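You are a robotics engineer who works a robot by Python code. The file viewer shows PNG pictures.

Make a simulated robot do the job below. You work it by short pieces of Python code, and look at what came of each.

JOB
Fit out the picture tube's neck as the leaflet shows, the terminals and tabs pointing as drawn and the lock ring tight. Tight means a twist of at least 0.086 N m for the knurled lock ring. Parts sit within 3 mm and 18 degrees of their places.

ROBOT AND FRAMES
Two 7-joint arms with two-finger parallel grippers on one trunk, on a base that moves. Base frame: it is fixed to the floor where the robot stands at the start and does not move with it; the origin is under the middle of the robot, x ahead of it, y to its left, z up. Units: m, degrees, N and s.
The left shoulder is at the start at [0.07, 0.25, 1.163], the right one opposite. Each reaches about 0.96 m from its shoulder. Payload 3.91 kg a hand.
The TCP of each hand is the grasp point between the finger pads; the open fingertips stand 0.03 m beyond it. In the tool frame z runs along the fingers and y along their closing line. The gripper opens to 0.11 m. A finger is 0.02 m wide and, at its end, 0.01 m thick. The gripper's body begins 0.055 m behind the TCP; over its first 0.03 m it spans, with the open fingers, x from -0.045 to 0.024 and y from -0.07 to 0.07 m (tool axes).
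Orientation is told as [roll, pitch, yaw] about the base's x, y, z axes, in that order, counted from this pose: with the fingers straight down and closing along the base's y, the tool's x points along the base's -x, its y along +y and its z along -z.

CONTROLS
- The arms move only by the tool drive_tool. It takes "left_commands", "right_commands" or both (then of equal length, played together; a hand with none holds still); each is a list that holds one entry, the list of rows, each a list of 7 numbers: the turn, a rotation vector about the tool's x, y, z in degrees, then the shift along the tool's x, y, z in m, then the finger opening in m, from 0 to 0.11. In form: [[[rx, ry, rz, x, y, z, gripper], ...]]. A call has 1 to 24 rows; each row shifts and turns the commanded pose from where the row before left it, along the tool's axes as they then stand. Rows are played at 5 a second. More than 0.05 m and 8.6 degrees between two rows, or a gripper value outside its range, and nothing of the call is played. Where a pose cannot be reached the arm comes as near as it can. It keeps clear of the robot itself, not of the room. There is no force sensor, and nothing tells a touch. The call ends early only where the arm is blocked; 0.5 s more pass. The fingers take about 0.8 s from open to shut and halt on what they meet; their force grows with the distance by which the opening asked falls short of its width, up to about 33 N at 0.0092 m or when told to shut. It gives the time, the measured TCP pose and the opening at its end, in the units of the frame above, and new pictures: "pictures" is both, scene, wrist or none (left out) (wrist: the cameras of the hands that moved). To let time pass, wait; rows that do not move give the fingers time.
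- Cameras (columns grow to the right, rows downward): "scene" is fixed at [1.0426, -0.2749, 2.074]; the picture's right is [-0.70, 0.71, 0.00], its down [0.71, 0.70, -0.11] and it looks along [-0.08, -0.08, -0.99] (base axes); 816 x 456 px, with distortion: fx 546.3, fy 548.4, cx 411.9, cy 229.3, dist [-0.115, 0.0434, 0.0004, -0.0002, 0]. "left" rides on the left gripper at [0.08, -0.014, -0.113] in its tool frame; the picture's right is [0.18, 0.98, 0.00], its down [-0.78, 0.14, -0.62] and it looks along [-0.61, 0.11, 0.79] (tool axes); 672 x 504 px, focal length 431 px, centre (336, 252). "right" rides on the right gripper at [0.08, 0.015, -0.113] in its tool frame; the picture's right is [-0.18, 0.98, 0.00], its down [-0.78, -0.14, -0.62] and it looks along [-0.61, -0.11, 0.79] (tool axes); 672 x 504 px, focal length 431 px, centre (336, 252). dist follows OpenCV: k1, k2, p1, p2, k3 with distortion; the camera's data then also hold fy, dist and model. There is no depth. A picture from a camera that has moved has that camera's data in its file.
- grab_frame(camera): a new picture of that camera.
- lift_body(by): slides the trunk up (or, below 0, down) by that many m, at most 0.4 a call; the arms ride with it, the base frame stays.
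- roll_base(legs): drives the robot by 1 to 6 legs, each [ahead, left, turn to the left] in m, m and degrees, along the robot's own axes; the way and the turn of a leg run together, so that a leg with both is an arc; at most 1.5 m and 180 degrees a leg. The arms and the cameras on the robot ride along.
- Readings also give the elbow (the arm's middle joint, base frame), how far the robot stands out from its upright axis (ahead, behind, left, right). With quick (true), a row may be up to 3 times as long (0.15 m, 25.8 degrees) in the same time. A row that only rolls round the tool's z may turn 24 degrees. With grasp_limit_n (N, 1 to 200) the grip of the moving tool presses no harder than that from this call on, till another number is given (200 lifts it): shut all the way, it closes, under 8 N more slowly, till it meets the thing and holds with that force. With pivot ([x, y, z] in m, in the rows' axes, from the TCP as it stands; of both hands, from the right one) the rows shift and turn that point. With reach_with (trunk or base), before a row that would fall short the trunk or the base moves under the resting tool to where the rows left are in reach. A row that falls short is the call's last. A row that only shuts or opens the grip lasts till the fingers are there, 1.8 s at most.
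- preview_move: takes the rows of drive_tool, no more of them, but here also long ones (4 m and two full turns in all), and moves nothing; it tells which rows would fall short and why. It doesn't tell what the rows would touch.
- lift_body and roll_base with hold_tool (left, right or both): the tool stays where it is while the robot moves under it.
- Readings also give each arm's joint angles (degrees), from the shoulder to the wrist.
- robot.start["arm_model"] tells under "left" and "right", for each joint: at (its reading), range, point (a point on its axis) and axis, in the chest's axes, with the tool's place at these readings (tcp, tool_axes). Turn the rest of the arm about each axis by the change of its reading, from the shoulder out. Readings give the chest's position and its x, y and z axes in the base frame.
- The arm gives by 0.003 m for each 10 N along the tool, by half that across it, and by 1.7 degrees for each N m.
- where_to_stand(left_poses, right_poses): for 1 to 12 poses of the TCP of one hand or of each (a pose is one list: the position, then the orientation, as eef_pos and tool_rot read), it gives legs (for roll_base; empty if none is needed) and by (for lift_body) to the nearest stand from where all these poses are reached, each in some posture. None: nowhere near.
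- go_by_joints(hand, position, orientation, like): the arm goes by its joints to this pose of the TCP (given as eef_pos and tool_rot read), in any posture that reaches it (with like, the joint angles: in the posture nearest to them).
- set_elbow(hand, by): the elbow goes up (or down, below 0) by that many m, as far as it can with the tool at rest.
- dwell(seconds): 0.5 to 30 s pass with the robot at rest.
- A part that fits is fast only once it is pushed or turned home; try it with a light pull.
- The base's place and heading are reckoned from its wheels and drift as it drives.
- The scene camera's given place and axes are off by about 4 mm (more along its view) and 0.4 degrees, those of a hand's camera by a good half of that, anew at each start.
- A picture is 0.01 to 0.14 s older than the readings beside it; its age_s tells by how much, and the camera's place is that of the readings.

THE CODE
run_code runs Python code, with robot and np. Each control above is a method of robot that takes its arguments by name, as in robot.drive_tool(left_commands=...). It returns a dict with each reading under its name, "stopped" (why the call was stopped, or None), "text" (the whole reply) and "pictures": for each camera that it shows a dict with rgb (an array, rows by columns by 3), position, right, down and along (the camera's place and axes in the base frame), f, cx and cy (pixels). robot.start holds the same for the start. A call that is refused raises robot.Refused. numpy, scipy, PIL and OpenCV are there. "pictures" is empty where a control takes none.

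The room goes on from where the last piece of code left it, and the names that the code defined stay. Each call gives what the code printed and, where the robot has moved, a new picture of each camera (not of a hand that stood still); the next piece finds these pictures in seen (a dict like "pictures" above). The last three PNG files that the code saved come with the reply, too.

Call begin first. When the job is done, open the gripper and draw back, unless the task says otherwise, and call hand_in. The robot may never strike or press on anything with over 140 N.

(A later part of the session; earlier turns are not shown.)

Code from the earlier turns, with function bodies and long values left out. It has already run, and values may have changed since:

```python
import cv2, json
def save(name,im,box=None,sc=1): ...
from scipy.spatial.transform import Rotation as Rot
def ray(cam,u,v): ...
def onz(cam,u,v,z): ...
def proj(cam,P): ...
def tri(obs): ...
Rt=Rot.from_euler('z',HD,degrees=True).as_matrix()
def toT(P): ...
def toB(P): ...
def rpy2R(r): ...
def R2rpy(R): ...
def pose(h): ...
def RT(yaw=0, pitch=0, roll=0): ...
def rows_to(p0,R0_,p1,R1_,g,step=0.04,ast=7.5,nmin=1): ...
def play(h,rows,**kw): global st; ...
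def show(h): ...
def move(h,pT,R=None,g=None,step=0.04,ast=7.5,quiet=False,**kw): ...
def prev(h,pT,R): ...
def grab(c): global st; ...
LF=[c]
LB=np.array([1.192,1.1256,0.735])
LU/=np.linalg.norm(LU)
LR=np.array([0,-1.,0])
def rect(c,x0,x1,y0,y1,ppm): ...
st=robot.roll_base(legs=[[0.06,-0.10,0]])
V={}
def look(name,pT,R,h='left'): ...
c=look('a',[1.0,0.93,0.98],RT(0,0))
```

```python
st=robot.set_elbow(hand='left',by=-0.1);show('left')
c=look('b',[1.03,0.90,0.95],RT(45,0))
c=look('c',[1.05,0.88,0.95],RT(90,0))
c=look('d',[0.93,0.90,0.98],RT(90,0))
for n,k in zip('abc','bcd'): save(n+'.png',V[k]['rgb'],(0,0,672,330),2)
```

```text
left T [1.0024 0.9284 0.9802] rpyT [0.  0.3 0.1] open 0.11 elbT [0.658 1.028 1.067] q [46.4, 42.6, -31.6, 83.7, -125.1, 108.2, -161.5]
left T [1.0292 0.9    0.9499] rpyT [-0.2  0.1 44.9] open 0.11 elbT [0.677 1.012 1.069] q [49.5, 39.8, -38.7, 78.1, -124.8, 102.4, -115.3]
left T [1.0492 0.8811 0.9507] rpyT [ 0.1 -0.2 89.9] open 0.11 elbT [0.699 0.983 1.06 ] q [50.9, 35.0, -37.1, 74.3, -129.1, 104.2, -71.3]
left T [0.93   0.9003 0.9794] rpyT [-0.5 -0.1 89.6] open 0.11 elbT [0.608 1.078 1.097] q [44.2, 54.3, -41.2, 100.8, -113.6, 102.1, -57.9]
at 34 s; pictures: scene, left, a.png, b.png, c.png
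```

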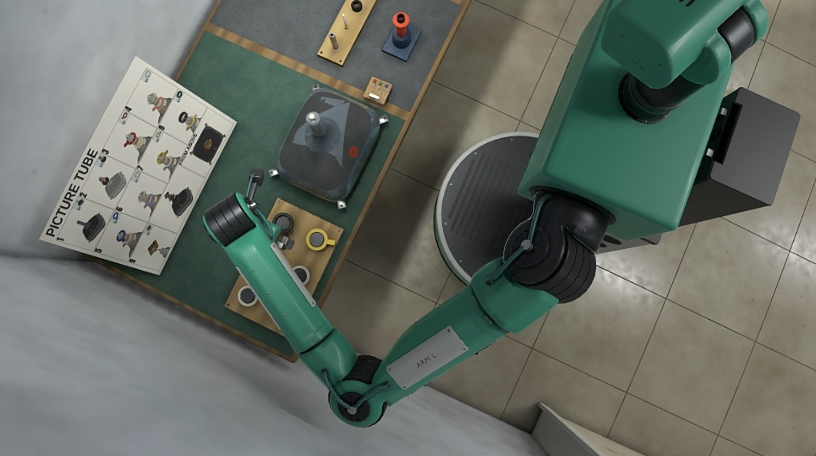

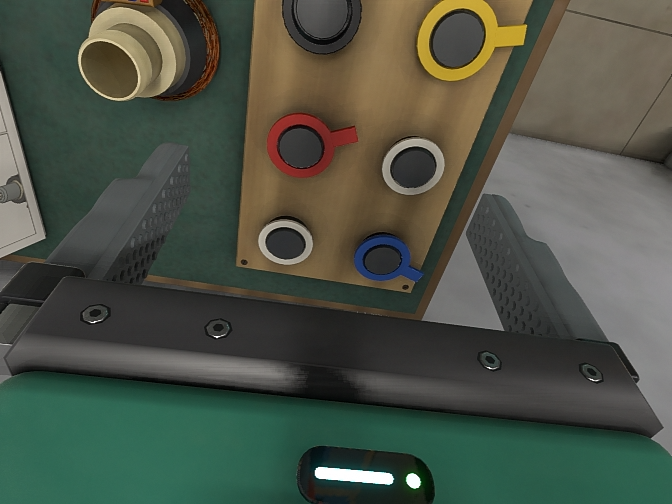

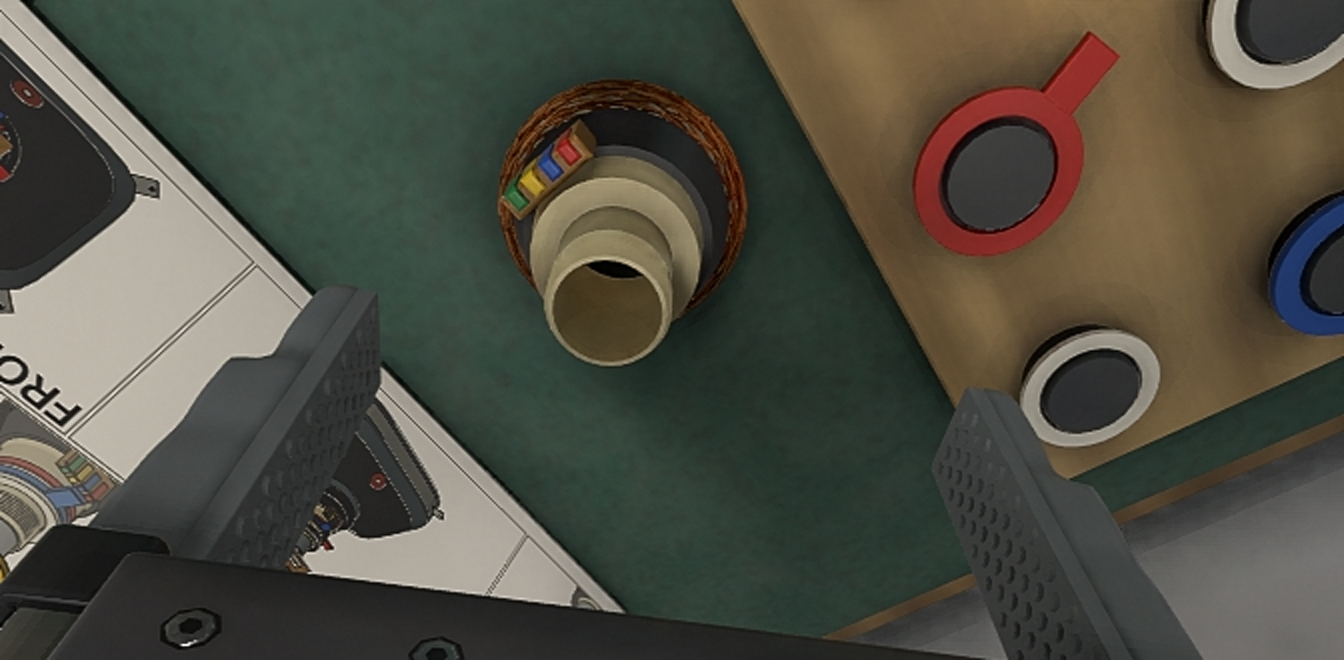

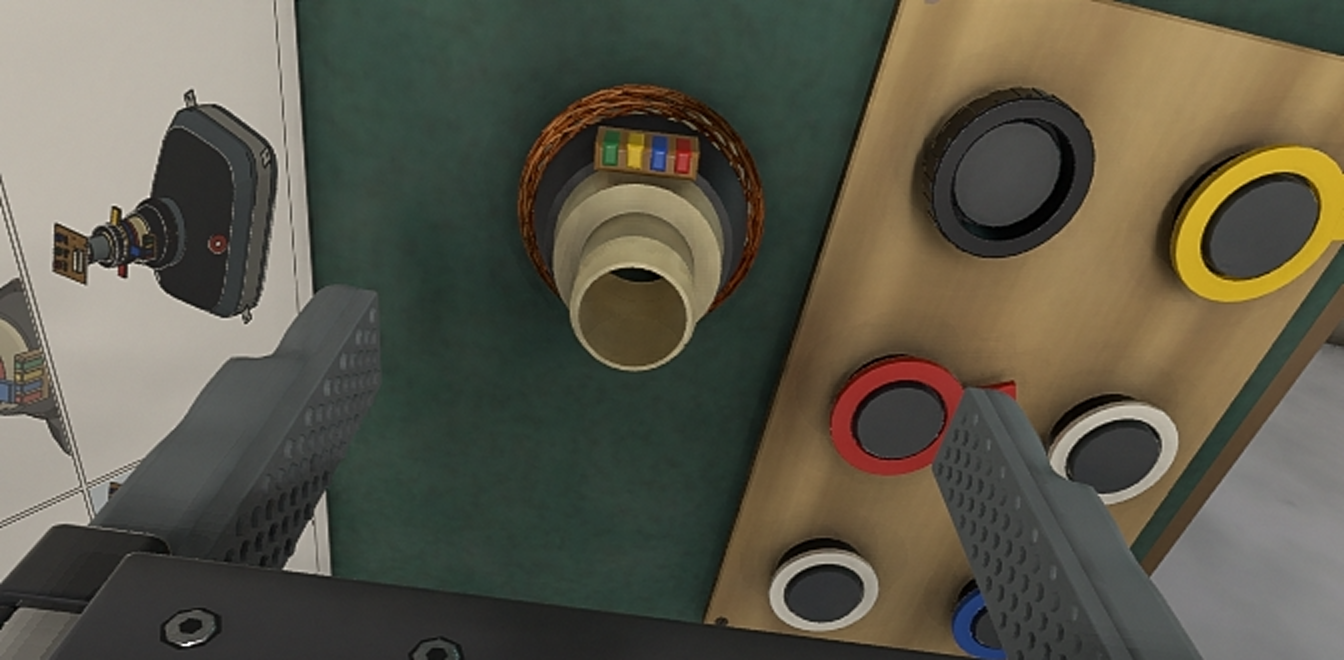

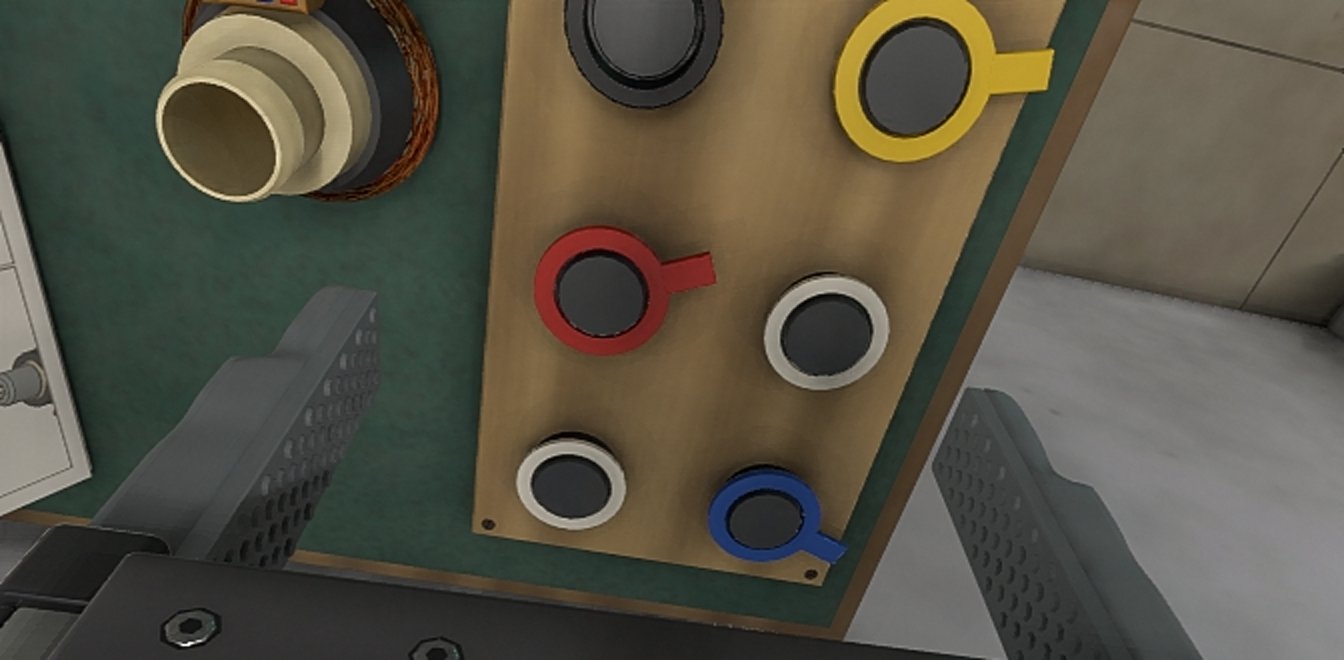

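```python
c=look('e',[0.93,0.88,0.93],RT(135,0))
c=look('f',[0.97,0.92,0.96],RT(180,0))
c=look('g',[1.04,0.92,0.96],RT(180,0))
c=look('h',[1.0,0.90,0.97],RT(250,0))
def mont(name,ks,box=(0,0,672,330),sc=1,cols=2):
    ims=[(V[k] if isinstance(k,str) else k)['rgb'][box[1]:box[3],box[0]:box[2]] for k in ks]
    while len(ims)%cols: ims.append(ims[0]*0)
    save(name,np.vstack([np.hstack(ims[i:i+cols]) for i in range(0,len(ims),cols)]),None,sc)
mont('a.png','efgh')
```

```text
left T [0.9302 0.8792 0.9285] rpyT [  0.2   0.  135.7] open 0.11 elbT [0.608 1.06  1.061] q [38.3, 49.3, -38.7, 99.0, -119.7, 100.8, -12.7]
left T [0.9691 0.9198 0.9612] rpyT [  0.2  -0.1 179.6] open 0.11 elbT [0.63  1.051 1.077] q [43.7, 48.2, -36.7, 90.5, -119.5, 103.5, 23.7]
left T [1.0411 0.9196 0.9593] rpyT [  0.1  -0.4 179.8] open 0.11 elbT [0.686 1.014 1.087] q [52.5, 40.7, -40.6, 74.6, -123.1, 102.1, 17.5]
left T [0.9984 0.898  0.9693] rpyT [   0.3    0.6 -109.7] open 0.11 elbT [0.66  1.034 1.081] q [48.4, 44.3, -39.4, 86.3, -121.3, 104.1, 94.7]
at 43 s; pictures: scene, left, a.png
```

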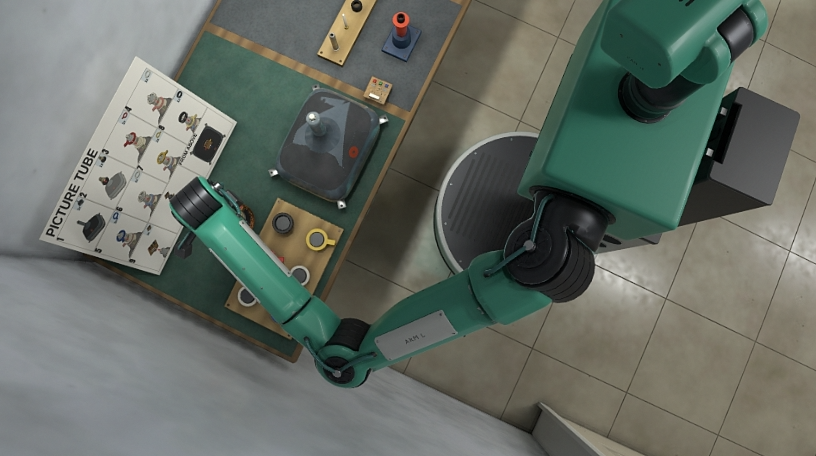

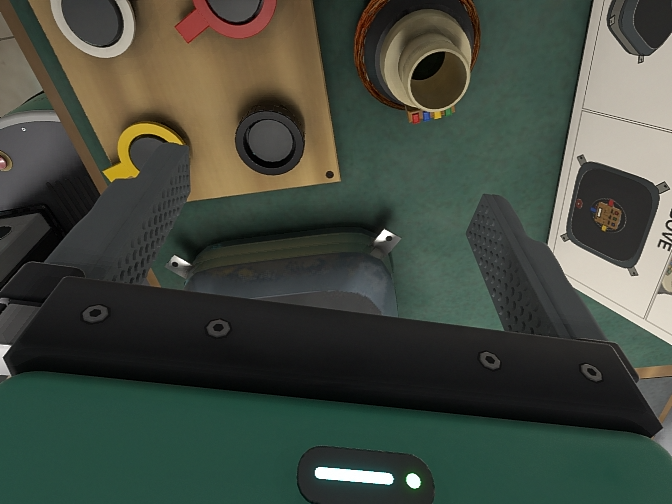

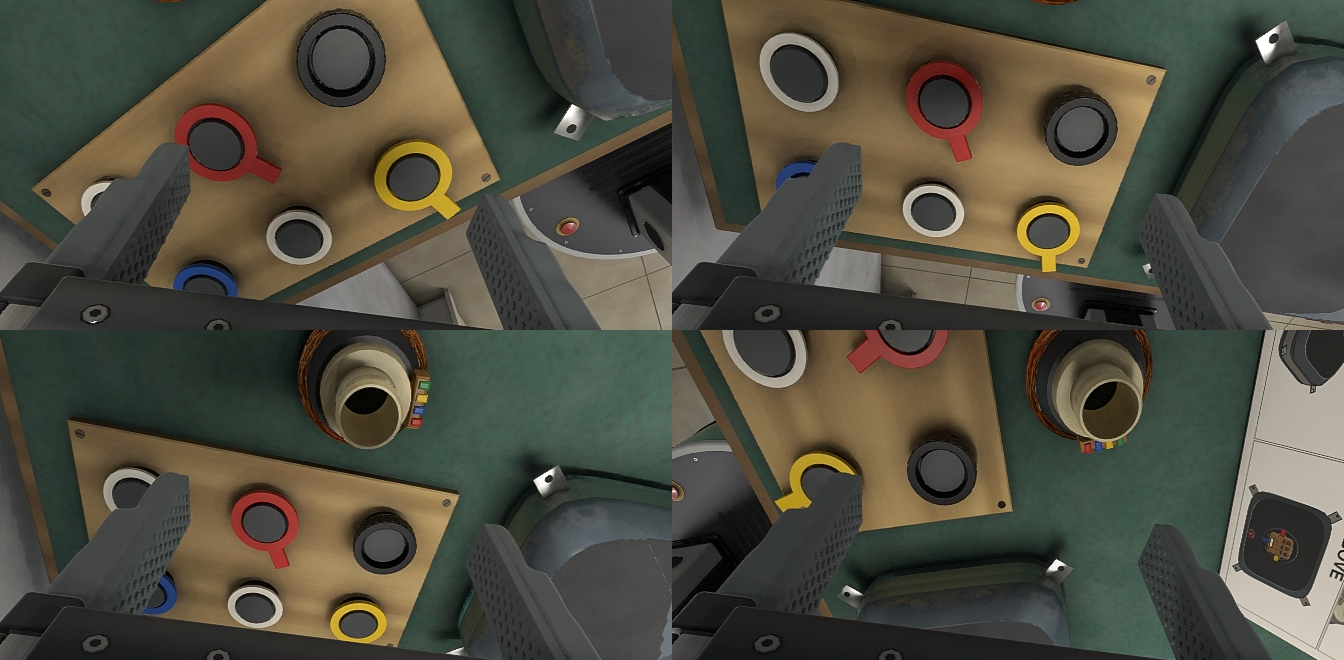

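```python
move('left',[1.0,0.90,0.97],RT(150,0),quiet=True)
move('left',[1.04,0.88,0.95],RT(90,0),quiet=True)
c=look('i',[1.07,0.865,0.90],RT(90,-35))
c=look('j',[1.02,0.90,0.88],RT(135,-35))
mont('a.png','ij',sc=2,cols=1)
```

```text
left T [1.0709 0.8667 0.8999] rpyT [  0.1 -34.7  90.3] open 0.11 elbT [0.757 0.945 1.128] q [66.5, 30.1, -78.9, 65.0, -136.5, 100.5, -55.9]
left T [1.0194 0.8995 0.881 ] rpyT [ -0.2 -35.1 135.2] open 0.11 elbT [0.754 0.948 1.122] q [65.7, 30.5, -77.3, 55.1, -120.3, 110.7, -22.3]
at 52 s; pictures: scene, left, a.png
```

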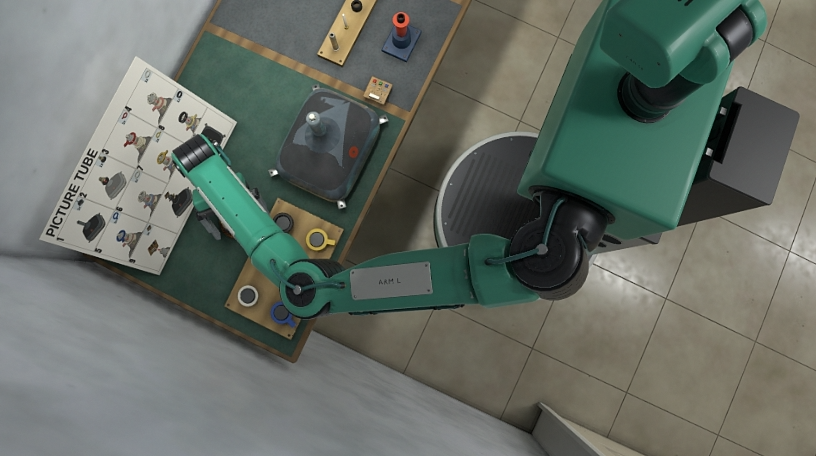

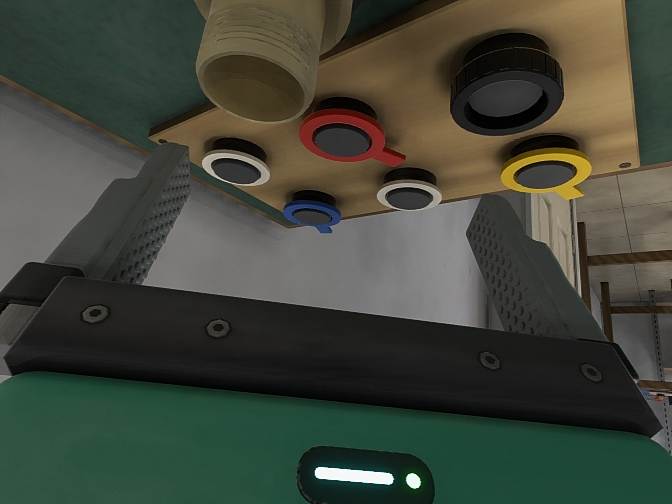

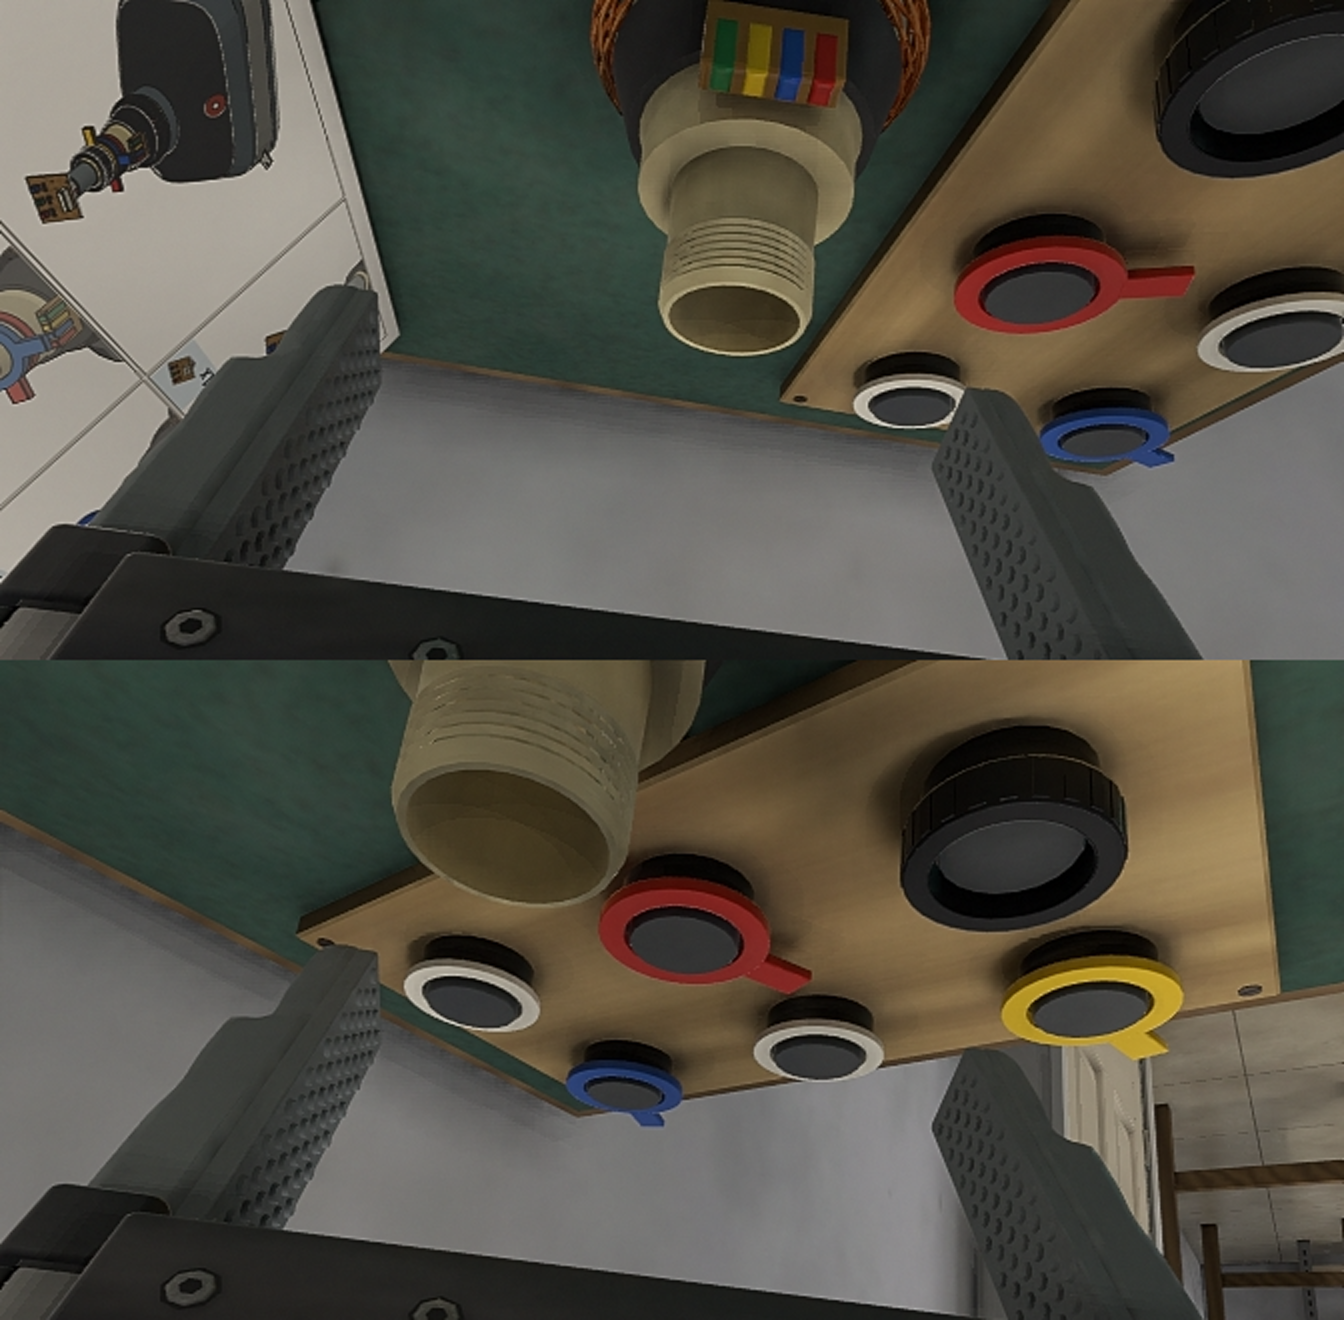

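```python
from scipy.optimize import least_squares
from scipy.ndimage import map_coordinates
def camT(c,d=None,dv=None):
    """camera in the table frame, corrected; d: 3 shift (cam axes), 3 rotvec"""
    M=np.array([c['right'],c['down'],c['along']]).T
    U,_,W=np.linalg.svd(M);M=U@W
    p=np.array(c['position'],float)
    for x in (d,dv):
        if x is not None:
            p=p+M@x[:3]; M=M@Rot.from_rotvec(x[3:6]).as_matrix()
    M=Rt.T@M;p=Rt.T@p
    o=dict(c);o.update(position=p,right=M[:,0],down=M[:,1],along=M[:,2]);return o
obs={'A':{'f':(479,80),'g':(446,172),'h':(329,174)},
'B':{'a':(563.5,87.5),'c':(361,311),'d':(244,262),'e':(46,191),'g':(80,103),'i':(400,199.5),'j':(162.5,141)},
'D':{'e':(487,178),'f':(409,261),'j':(625,165)},
'E1':{'a':(91,60.5),'f':(602,42),'g':(549,151),'h':(388,238)},
'E2':{'e':(571,122),'h':(175,264)}}
def refine(c,u,v,r=3):
    g=c['rgb'].astype(float).mean(2)
    for it in range(5):
        ys,xs=np.mgrid[-r-1:r+1.01:0.5,-r-1:r+1.01:0.5]
        p=map_coordinates(g,[ys+v,xs+u],order=1); m=np.hypot(xs,ys)<=r+1
        w=np.clip(np.percentile(p[m],80)-p,0,None)*m
        u+=(w*xs).sum()/w.sum();v+=(w*ys).sum()/w.sum()
    return u,v
for n in obs:
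    for k in obs[n]: obs[n][k]=refine(V[k],*obs[n][k],r=5)
    print(n,*tri([(camT(V[k]),*uv) for k,uv in obs[n].items()]))
names=list(obs)
def res(x):
    o=[]
    for i,n in enumerate(names):
        for k,uv in obs[n].items(): o+=list(proj(camT(V[k],x[:6]),x[6+3*i:9+3*i])[0]-uv)
    return np.r_[o,x[:3]/0.003*0.7,x[3:6]/0.005*0.7]
x0=np.r_[np.zeros(6),np.concatenate([tri([(camT(V[k]),*uv) for k,uv in obs[n].items()])[0] for n in names])]
f=least_squares(res,x0,loss='soft_l1');print(f.x[:3],np.degrees(f.x[3:6]));print(f.x[6:].reshape(-1,3));print(f.fun.round(1))
CAL={'left':f.x[:6].copy()}
for n,o in dict(yoke={'a':(287,177.5),'b':(304.5,156),'c':(316,158),'d':(109,69),'g':(368,88),'h':(436,81),'i':(367.5,159),'j':(255,86)},
   red={'b':(500,86),'c':(448,208),'d':(301,146),'e':(216,143),'f':(273,100),'g':(265,191),'i':(520,145),'j':(342,136)},
   w1={'d':(413,167),'e':(299,238),'f':(262,210),'g':(255,276),'j':(409,196)},
   w2={'b':(545,194),'c':(412,295),'d':(286,242),'f':(127,72),'j':(237,169)},
   blue={'d':(382,258),'i':(552,218),'j':(312,214)},
   yellow={'d':(457,39),'e':(413,177),'f':(376,230),'j':(546,174)},
   black={'c':(505,88),'e':(341,61),'f':(409,130),'g':(385,217),'h':(270,143),'j':(507,102)}).items():
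    print(n,*tri([(camT(V[k],CAL['left']),*uv) for k,uv in o.items()]))
```

```text
A [0.9824 0.8224 0.7725] [0.0004, 0.0001, 0.0003]
B [0.9882 1.0916 0.7747] [0.0008, 0.0025, 0.002, 0.0021, 0.0026, 0.0012, 0.0007]
D [0.8215 0.827  0.7728] [0.0014, 0.0013, 0.0004]
E1 [1.0229 0.7696 0.7987] [0.0018, 0.0004, 0.0015, 0.0015]
E2 [0.8406 0.7746 0.8008] [0.0002, 0.0002]
[ 0.0018  0.0034 -0.002 ] [ 0.5529 -0.4796  0.079 ]
[[0.9818 0.8218 0.7705]
 [0.9894 1.0932 0.7736]
 [0.8204 0.8273 0.7728]
 [1.0226 0.7675 0.7967]
 [0.8372 0.7734 0.7978]]
[-0.4  1.   0.3 -0.3  0.8 -0.1  0.3  0.5  2.  -1.1 -0.7  0.3 -0.3 -1.5 -0.9  1.   0.6 -0.8  0.   0.1 -0.  -1.1 -0.3  2.2 -0.2 -0.  -0.8  0.   0.2  0.7 -1.1
 -0.3  2.  -0.5  0.2  0.3  0.4 -0.2  0.4  0.8 -0.5  1.4 -1.2  0.2]
yoke [1.0565 0.9047 0.848 ] [0.001, 0.0024, 0.0012, 0.0006, 0.0009, 0.0014, 0.0014, 0.0009]
red [0.9492 0.959  0.7855] [0.0012, 0.0017, 0.0011, 0.0014, 0.0014, 0.0008, 0.0016, 0.0003]
w1 [0.86   0.9614 0.7845] [0.001, 0.0016, 0.0017, 0.0013, 0.0005]
w2 [0.9518 1.0529 0.7847] [0.001, 0.0011, 0.0014, 0.0009, 0.0011]
blue [0.8618 1.0555 0.7846] [0.0003, 0.0005, 0.0006]
yellow [0.8573 0.8673 0.787 ] [0.0007, 0.001, 0.002, 0.0009]
black [0.9469 0.8646 0.7937] [0.0008, 0.0017, 0.0014, 0.0007, 0.0005, 0.0012]
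at 52 s; pictures: none, as the robot has not moved
```

```python
def circ(cx,cy,z,r,th): return np.c_[cx+r*np.cos(th),cy+r*np.sin(th),np.full(len(th),z)]
def feat(im,kind):
    f=im.astype(float);R,G,B=f[...,0],f[...,1],f[...,2]
    if kind=='lum': return f.mean(2)
    if kind=='dark': return -f.mean(2)
    if kind=='red': return R-1.6*G+0.3*B
    if kind=='blue': return B-R
    if kind=='yellow': return (R+G)/2-1.6*B
    if kind=='white': return B
# finger and body mask of the left camera with the hand open
MK=np.zeros((504,672),np.uint8)
cv2.fillPoly(MK,[np.array([(0,258),(42,258),(80,212),(112,174),(132,172),(160,138),(194,140),(196,196),(150,282),(495,325),(461,236),(482,188),(508,190),(530,234),(552,240),(604,336),(672,345),(672,504),(0,504)])],1)
def edges(c,F,P,th,sign,w=4,thr=6,mask=MK):
    """sign +1: feature falls going outward"""
    uv=proj(c,circ(*P,th));uv2=proj(c,circ(*P,th+0.01));t=uv2-uv;t/=np.linalg.norm(t,axis=1)[:,None]
    nrm=np.c_[t[:,1],-t[:,0]];cen=proj(c,[P[0],P[1],P[2]])[0]
    nrm*=np.sign(((uv-cen)*nrm).sum(1))[:,None]
    s=np.arange(-w-1,w+1.01,0.25);out=[]
    for i in range(len(th)):
        u,v=uv[i]
        if not(6<u<666 and 6<v<498) or (mask is not None and mask[int(v),int(u)]): continue
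        pr=np.mean([map_coordinates(F,[v+s*nrm[i,1]+a*t[i,1],u+s*nrm[i,0]+a*t[i,0]],order=1) for a in(-1,0,1)],0)
        g=-sign*(pr[8:]-pr[:-8])/2; ss=s[4:-4]; j=g.argmax()
        if g[j]<thr or j==0 or j==len(g)-1: continue
        lo,hi=max(0,j-4),min(len(g),j+5);ww=np.clip(g[lo:hi]-0.6*g[j],0,None)
        out.append((th[i],*(uv[i]+nrm[i]*(ww*ss[lo:hi]).sum()/ww.sum()),*nrm[i]))
    return np.array(out).reshape(-1,5)
def arcs(c,P,side,half=70,n=24):
    a=np.arctan2(c['position'][1]-P[1],c['position'][0]-P[0])
    if side=='all': return np.linspace(0,2*np.pi,2*n,endpoint=False)
    if side=='far': a+=np.pi
    return a+np.radians(np.linspace(-half,half,n))
def eres(c,P,E): return ((proj(c,circ(*P,E[:,0]))-E[:,1:3])*E[:,3:5]).sum(1)
# parameters: x,y,ztop,ro,ri,t
G=dict(red=[0.9492,0.959,0.7855,0.0245,0.0175,0.004],w1=[0.86,0.9614,0.7845,0.0235,0.0175,0.003],w2=[0.9518,1.0529,0.7847,0.0235,0.0175,0.003],
 blue=[0.8618,1.0555,0.7846,0.0245,0.0175,0.004],yellow=[0.8573,0.8673,0.787,0.0245,0.0175,0.004],yoke=[1.0565,0.9047,0.848,0.0165,0.015,0.0])
KIND=dict(red='red',w1='white',w2='white',blue='blue',yellow='yellow',yoke='lum')
def specs(n,p):
    x,y,z,ro,ri,t=p
    if n=='yoke': return [((x,y,z,ro),'far',1),((x,y,z,ri),'all',-1)]
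    return [((x,y,z,ro),'far',1),((x,y,z-t,ro),'near',1),((x,y,z,ri),'near',-1)]
ks=list('abcdefghij');DV={k:np.zeros(6) for k in ks};gn=list(G)
def draw(c,circles,col=(0,255,255),sc=2,box=(0,0,672,330),pts=None):
    im=cv2.resize(c['rgb'][box[1]:box[3],box[0]:box[2]],None,fx=sc,fy=sc,interpolation=cv2.INTER_CUBIC).copy()
    tf=lambda uv:np.round((uv-[box[0],box[1]]+0.5)*sc-0.5).astype(int)
    for P in circles:
        for u,v in tf(proj(c,circ(*P,np.linspace(0,2*np.pi,60,endpoint=False)))): cv2.circle(im,(int(u),int(v)),1,col,-1)
    if pts is not None:
        for u,v in tf(proj(c,pts)): cv2.drawMarker(im,(int(u),int(v)),(255,0,255),cv2.MARKER_CROSS,9,1)
    return im
for it,w in enumerate((6,4,2.5,2)):
    EE=[]
    for k in ks:
        c=camT(V[k],CAL['left'],DV[k])
        for n in gn:
            F=feat(c['rgb'],KIND[n])
            for j,(P,side,sg) in enumerate(specs(n,G[n])):
                if (np.array(P[:3])-c['position'])@c['along']<0.05: continue
                E=edges(c,F,P,arcs(c,P,side),sg,w)
                if len(E)>8: EE.append((k,n,j,E))
    def res(x):
        g=x[6:6+6*len(gn)].reshape(-1,6);dv=x[6+6*len(gn):].reshape(-1,6)
        cs={k:camT(V[k],x[:6],dv[i]) for i,k in enumerate(ks)}
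        o=[eres(cs[k],specs(n,g[gn.index(n)])[j][0],E)/0.7 for k,n,j,E in EE]
        return np.concatenate(o+[x[:3]/0.002,x[3:6]/0.004,(dv[:,:3]/0.0003).ravel(),(dv[:,3:]/0.0015).ravel(),g[-1:,5]/0.001])
    f=least_squares(res,np.r_[CAL['left'],np.concatenate([G[n] for n in gn]),np.concatenate([DV[k] for k in ks])],loss='soft_l1',x_scale=0.001,max_nfev=15)
    CAL['left']=f.x[:6].copy()
    for i,n in enumerate(gn): G[n]=f.x[6+6*i:12+6*i]
    for i,k in enumerate(ks): DV[k]=f.x[6+6*len(gn)+6*i:][:6]
    print(np.median(abs(f.fun)),CAL['left'][:3],np.degrees(CAL['left'][3:]))
for n in gn: print(n,G[n])
for k in ks: print(k,DV[k][:3]*1000,np.degrees(DV[k][3:]))
save('a.png',np.vstack([draw(camT(V[k],CAL['left'],DV[k]),[P for n in gn for P,_,_ in specs(n,G[n])]) for k in 'ci']))
```

```text
0.22941322923392565 [ 0.0011 -0.0013 -0.0018] [ 0.0084 -0.3352  0.126 ]
0.20568277056294743 [ 0.0011 -0.0014 -0.002 ] [-0.0371 -0.3638  0.1722]
0.19831333831421494 [ 0.0011 -0.0014 -0.002 ] [-0.0371 -0.3533  0.1662]
0.19189819255704532 [ 0.0012 -0.0015 -0.0017] [-0.0363 -0.3772  0.1912]
red [0.9491 0.9593 0.7851 0.0256 0.0179 0.0032]
w1 [0.8601 0.9615 0.7845 0.0243 0.018  0.0002]
w2 [0.9518 1.0529 0.7845 0.0244 0.0179 0.0004]
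blue [0.8622 1.0562 0.7853 0.0251 0.0184 0.0045]
yellow [0.8571 0.8675 0.7847 0.026  0.0181 0.0024]
yoke [1.0569 0.9046 0.8451 0.0164 0.0149 0.    ]
a [-0.115   0.1118 -0.1581] [-0.0169 -0.0829  0.0218]
b [ 0.5649 -0.9404  0.1118] [0.0603 0.0396 0.1216]
c [0.7109 0.0079 0.8347] [-0.0991  0.0503 -0.0904]
d [-0.0653  0.1856 -0.5272] [-0.0023 -0.0889  0.0142]
e [ 0.1247 -0.5379  0.2968] [0.0313 0.0041 0.0804]
f [-0.2002  0.1088 -0.0022] [-0.1563 -0.0498 -0.0265]
g [-0.2047 -0.264  -0.2515] [-0.0878 -0.0273 -0.1046]
h [ 0.0637 -0.0003  0.4336] [0.0179 0.0782 0.0155]
i [-0.422   0.8548 -0.0032] [ 0.11    0.0251 -0.1091]
j [ 0.056   0.0644 -0.6934] [ 0.0645 -0.0023  0.0912]
at 52 s; pictures: a.png
```

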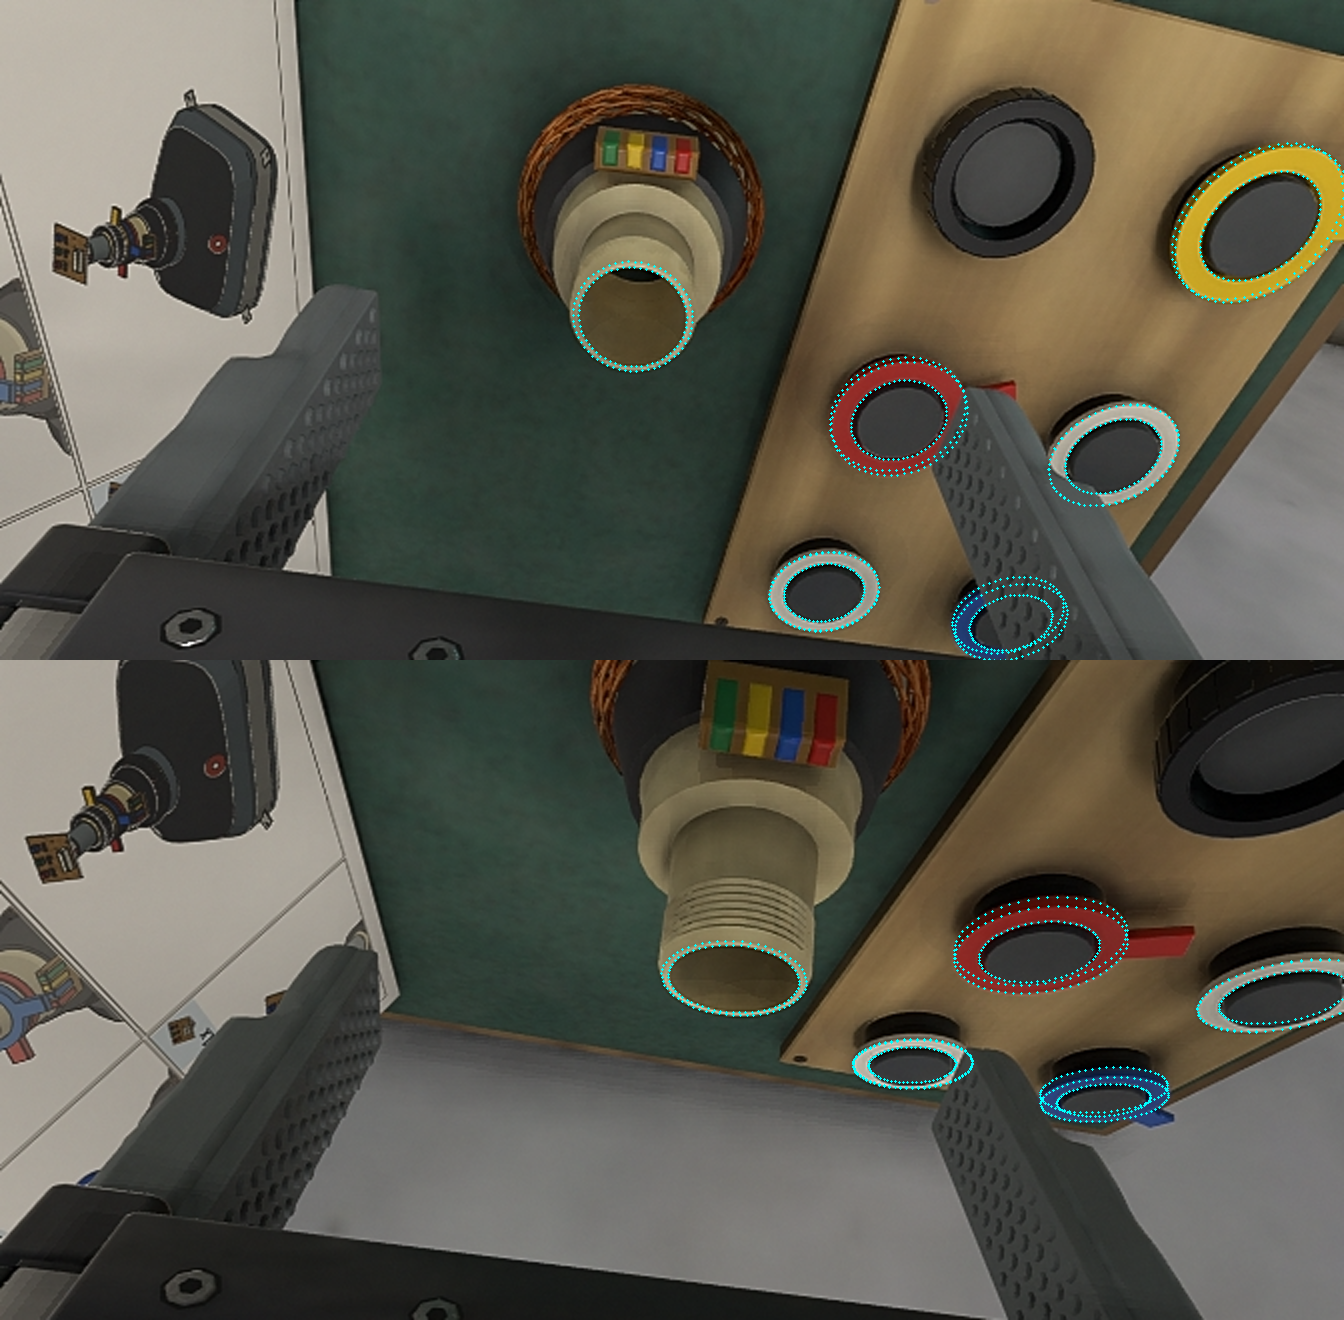

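```python
move('left',[1.02,0.88,1.0],RT(110,-10),quiet=True)
move('left',[0.98,0.80,1.12],RT(90,0),quiet=True)
c=look('n1',[0.935,0.63,1.11],RT(90,0))
c=look('n2',[0.96,0.65,1.11],RT(180,0))
c=look('n3',[0.935,0.66,1.11],RT(260,0))
move('left',[0.935,0.66,1.11],RT(130,0),quiet=True)
c=look('n4',[0.92,0.645,1.11],RT(0,0))
mont('a.png',['n1','n2','n3','n4'])
```

```text
left T [0.9358 0.6303 1.1112] rpyT [-0.1  0.1 90. ] open 0.11 elbT [0.775 0.959 1.223] q [82.7, 31.9, -74.5, 101.5, -94.1, 102.4, -22.2]
left T [0.9584 0.6483 1.108 ] rpyT [ -0.3  -0.2 180. ] open 0.11 elbT [0.775 0.967 1.232] q [84.8, 33.2, -77.3, 97.8, -93.1, 100.4, 63.5]
left T [0.936  0.6606 1.1109] rpyT [  0.1  -0.2 -99.7] open 0.11 elbT [0.761 0.983 1.232] q [83.6, 36.2, -75.6, 102.9, -93.0, 101.1, 145.5]
left T [0.9203 0.6457 1.1087] rpyT [ 0.1  0.  -0.1] open 0.11 elbT [0.765 0.978 1.239] q [85.2, 35.5, -78.4, 105.0, -91.7, 99.4, -111.6]
at 73 s; pictures: scene, left, a.png
```

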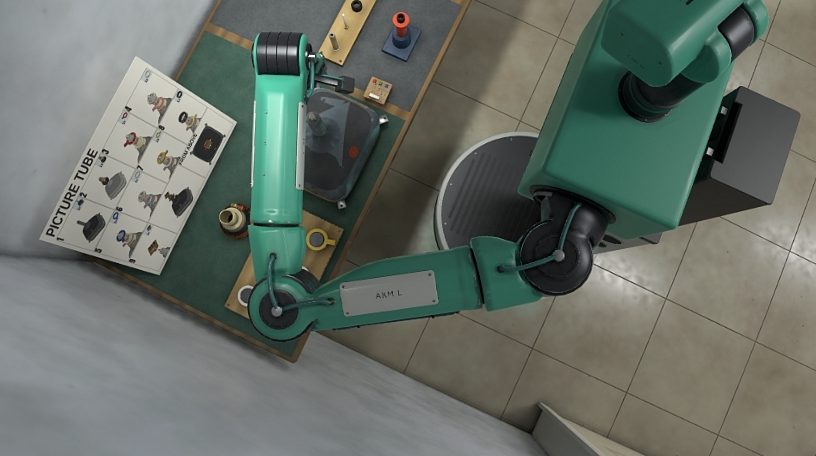

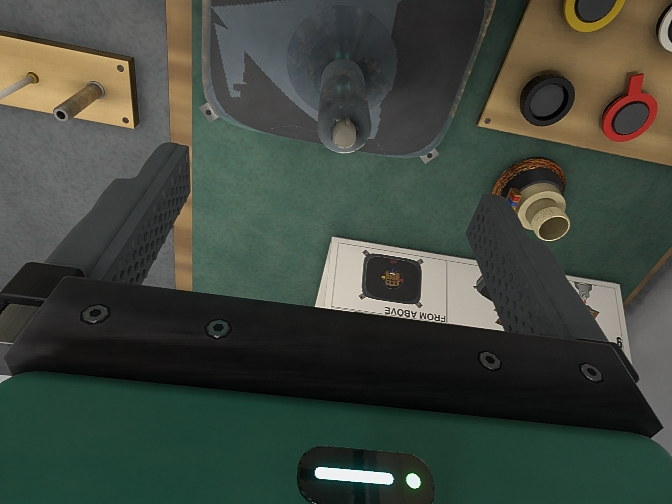

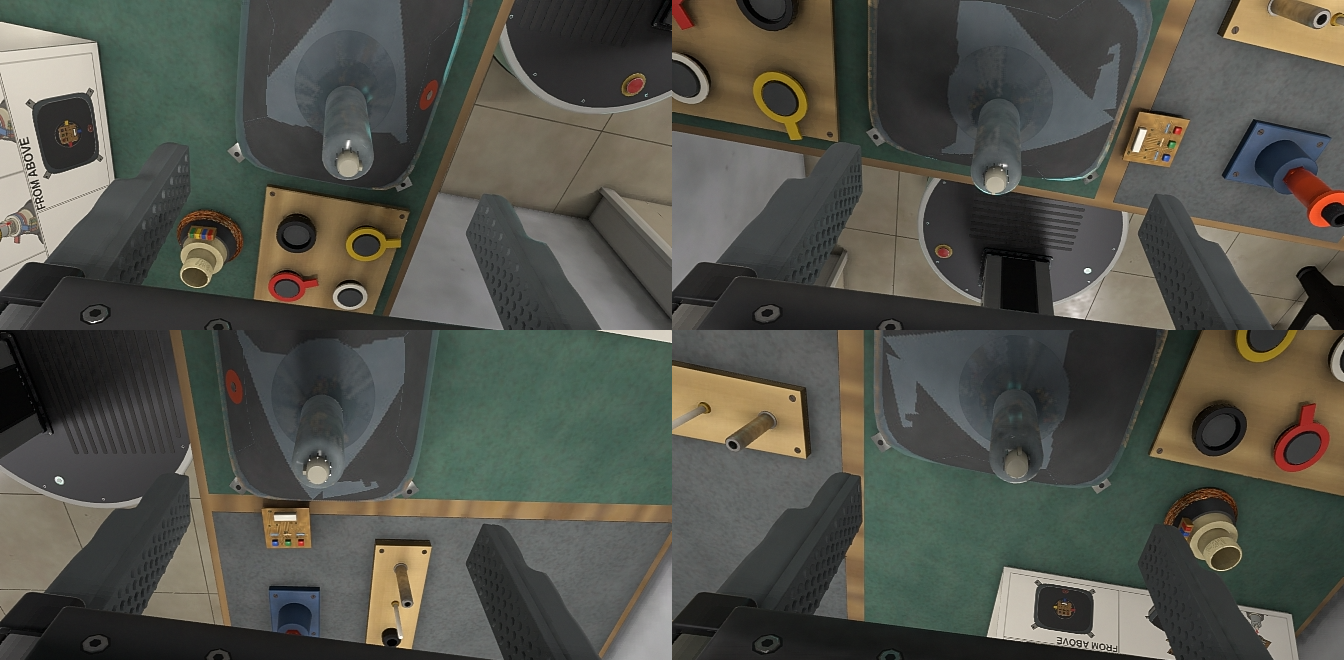

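```python
cen={'n1':(348,163),'n2':(325,181),'n3':(318,141),'n4':(344,135)}
def CC(k,h='left'): return camT(V[k] if isinstance(k,str) else k,CAL[h])
P,e=tri([(CC(k),*uv) for k,uv in cen.items()]);print(P,e)
def crop(c,uv,hw,sc):
    M=np.array([[sc,0,(hw-uv[0])*sc],[0,sc,(hw-uv[1])*sc]],float)
    return cv2.warpAffine(c['rgb'],M,(int(2*hw*sc),int(2*hw*sc)),flags=cv2.INTER_CUBIC)
ims=[crop(V[k],uv,40,8) for k,uv in cen.items()]
save('a.png',np.vstack([np.hstack(ims[:2]),np.hstack(ims[2:])]))
```

```text
[0.9263 0.6499 1.0102] [0.0015, 0.0012, 0.0012, 0.0017]
at 73 s; pictures: a.png
```

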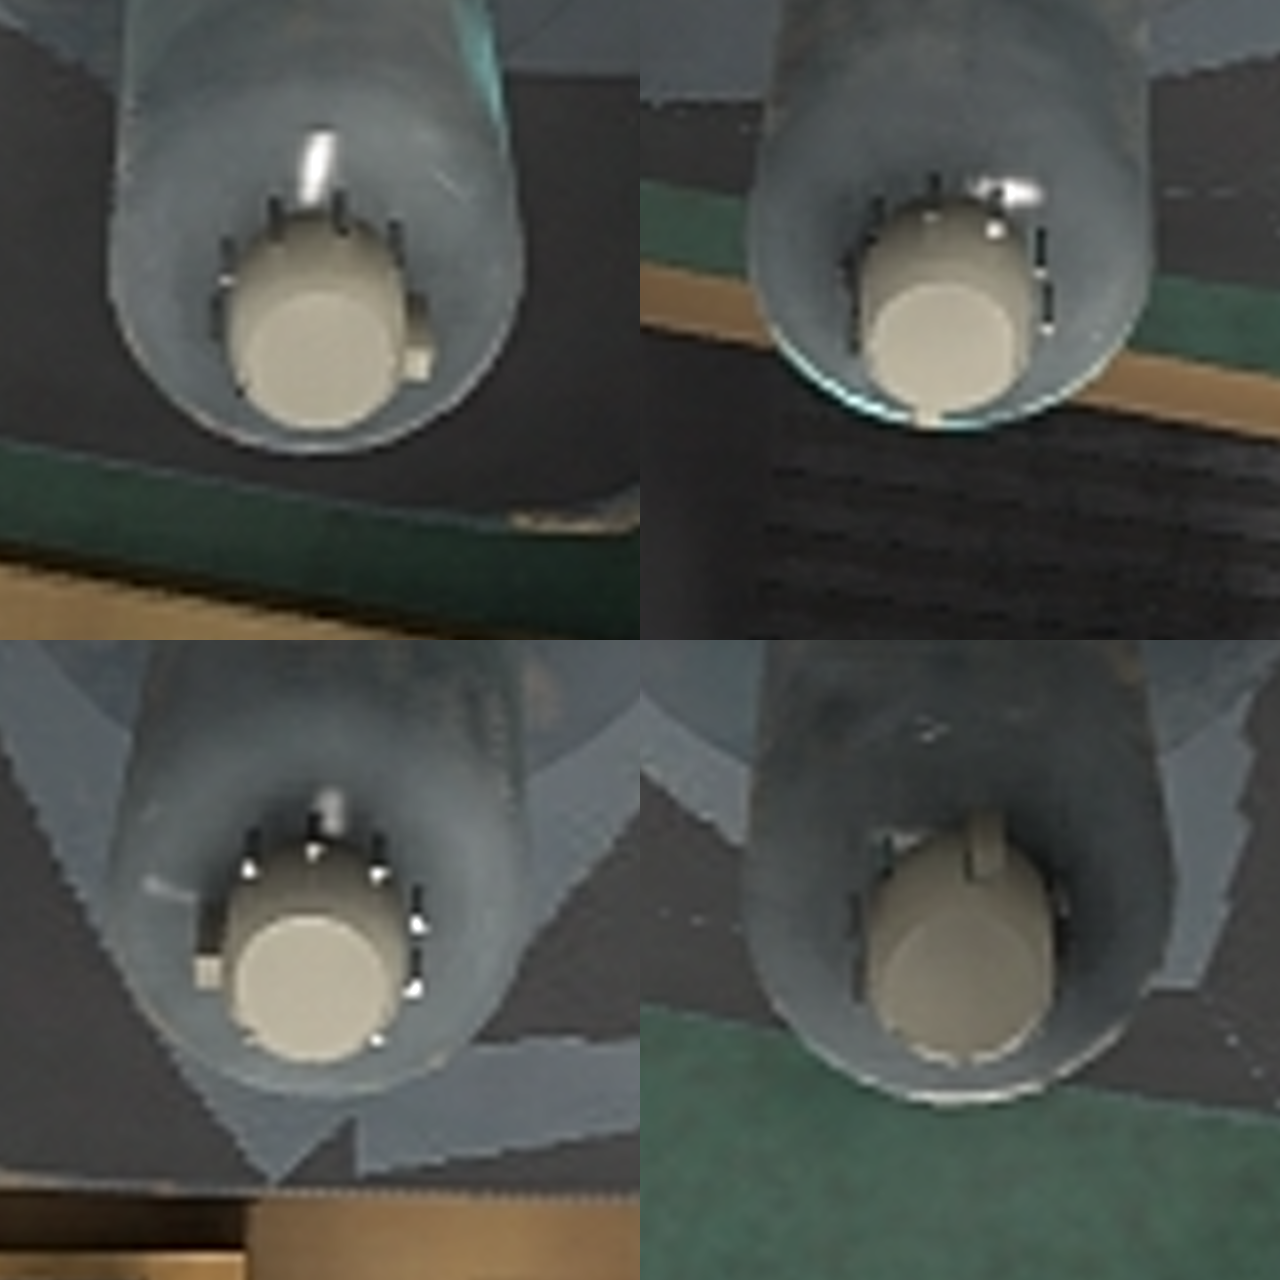

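```python
cen={'n1':(347.75,167.75),'n2':(322.25,184.5),'n3':(317,144.5),'n4':(343.75,138.1)}
P,e=tri([(CC(k),*uv) for k,uv in cen.items()]);print(P,e);NK=P.copy()
key={'n1':(308+418/8,123+364/8),'n2':(285+287/8,141+415/8),'n3':(278+208/8,101+333/8)}
K,e=tri([(CC(k),*uv) for k,uv in key.items()]);print(K,e,np.degrees(np.arctan2(*(K-P)[1::-1])))
move('left',[0.93,0.56,1.11],RT(90,0),quiet=True)
c=look('n5',[0.926,0.575,1.03],RT(90,-45))
c=look('n6',[0.926,0.575,0.97],RT(90,-45))
mont('a.png',['n5','n6'],sc=2,cols=1)
```

```text
[0.9262 0.6503 1.0146] [0.0013, 0.0009, 0.0009, 0.001]
[0.9192 0.65   1.0121] [0.0006, 0.0007, 0.001] -177.38686423447132
left T [0.9265 0.575  1.0302] rpyT [ -0.5 -45.1  90.5] open 0.11 elbT [0.824 0.761 1.334] q [101.8, 1.7, -120.0, 85.5, -84.6, 106.0, -12.3]
left T [0.925  0.5756 0.9713] rpyT [  0.1 -44.8  90. ] open 0.11 elbT [0.828 0.75  1.296] q [96.2, 0.3, -122.6, 82.4, -87.7, 102.6, -11.7]
at 80 s; pictures: scene, left, a.png
```

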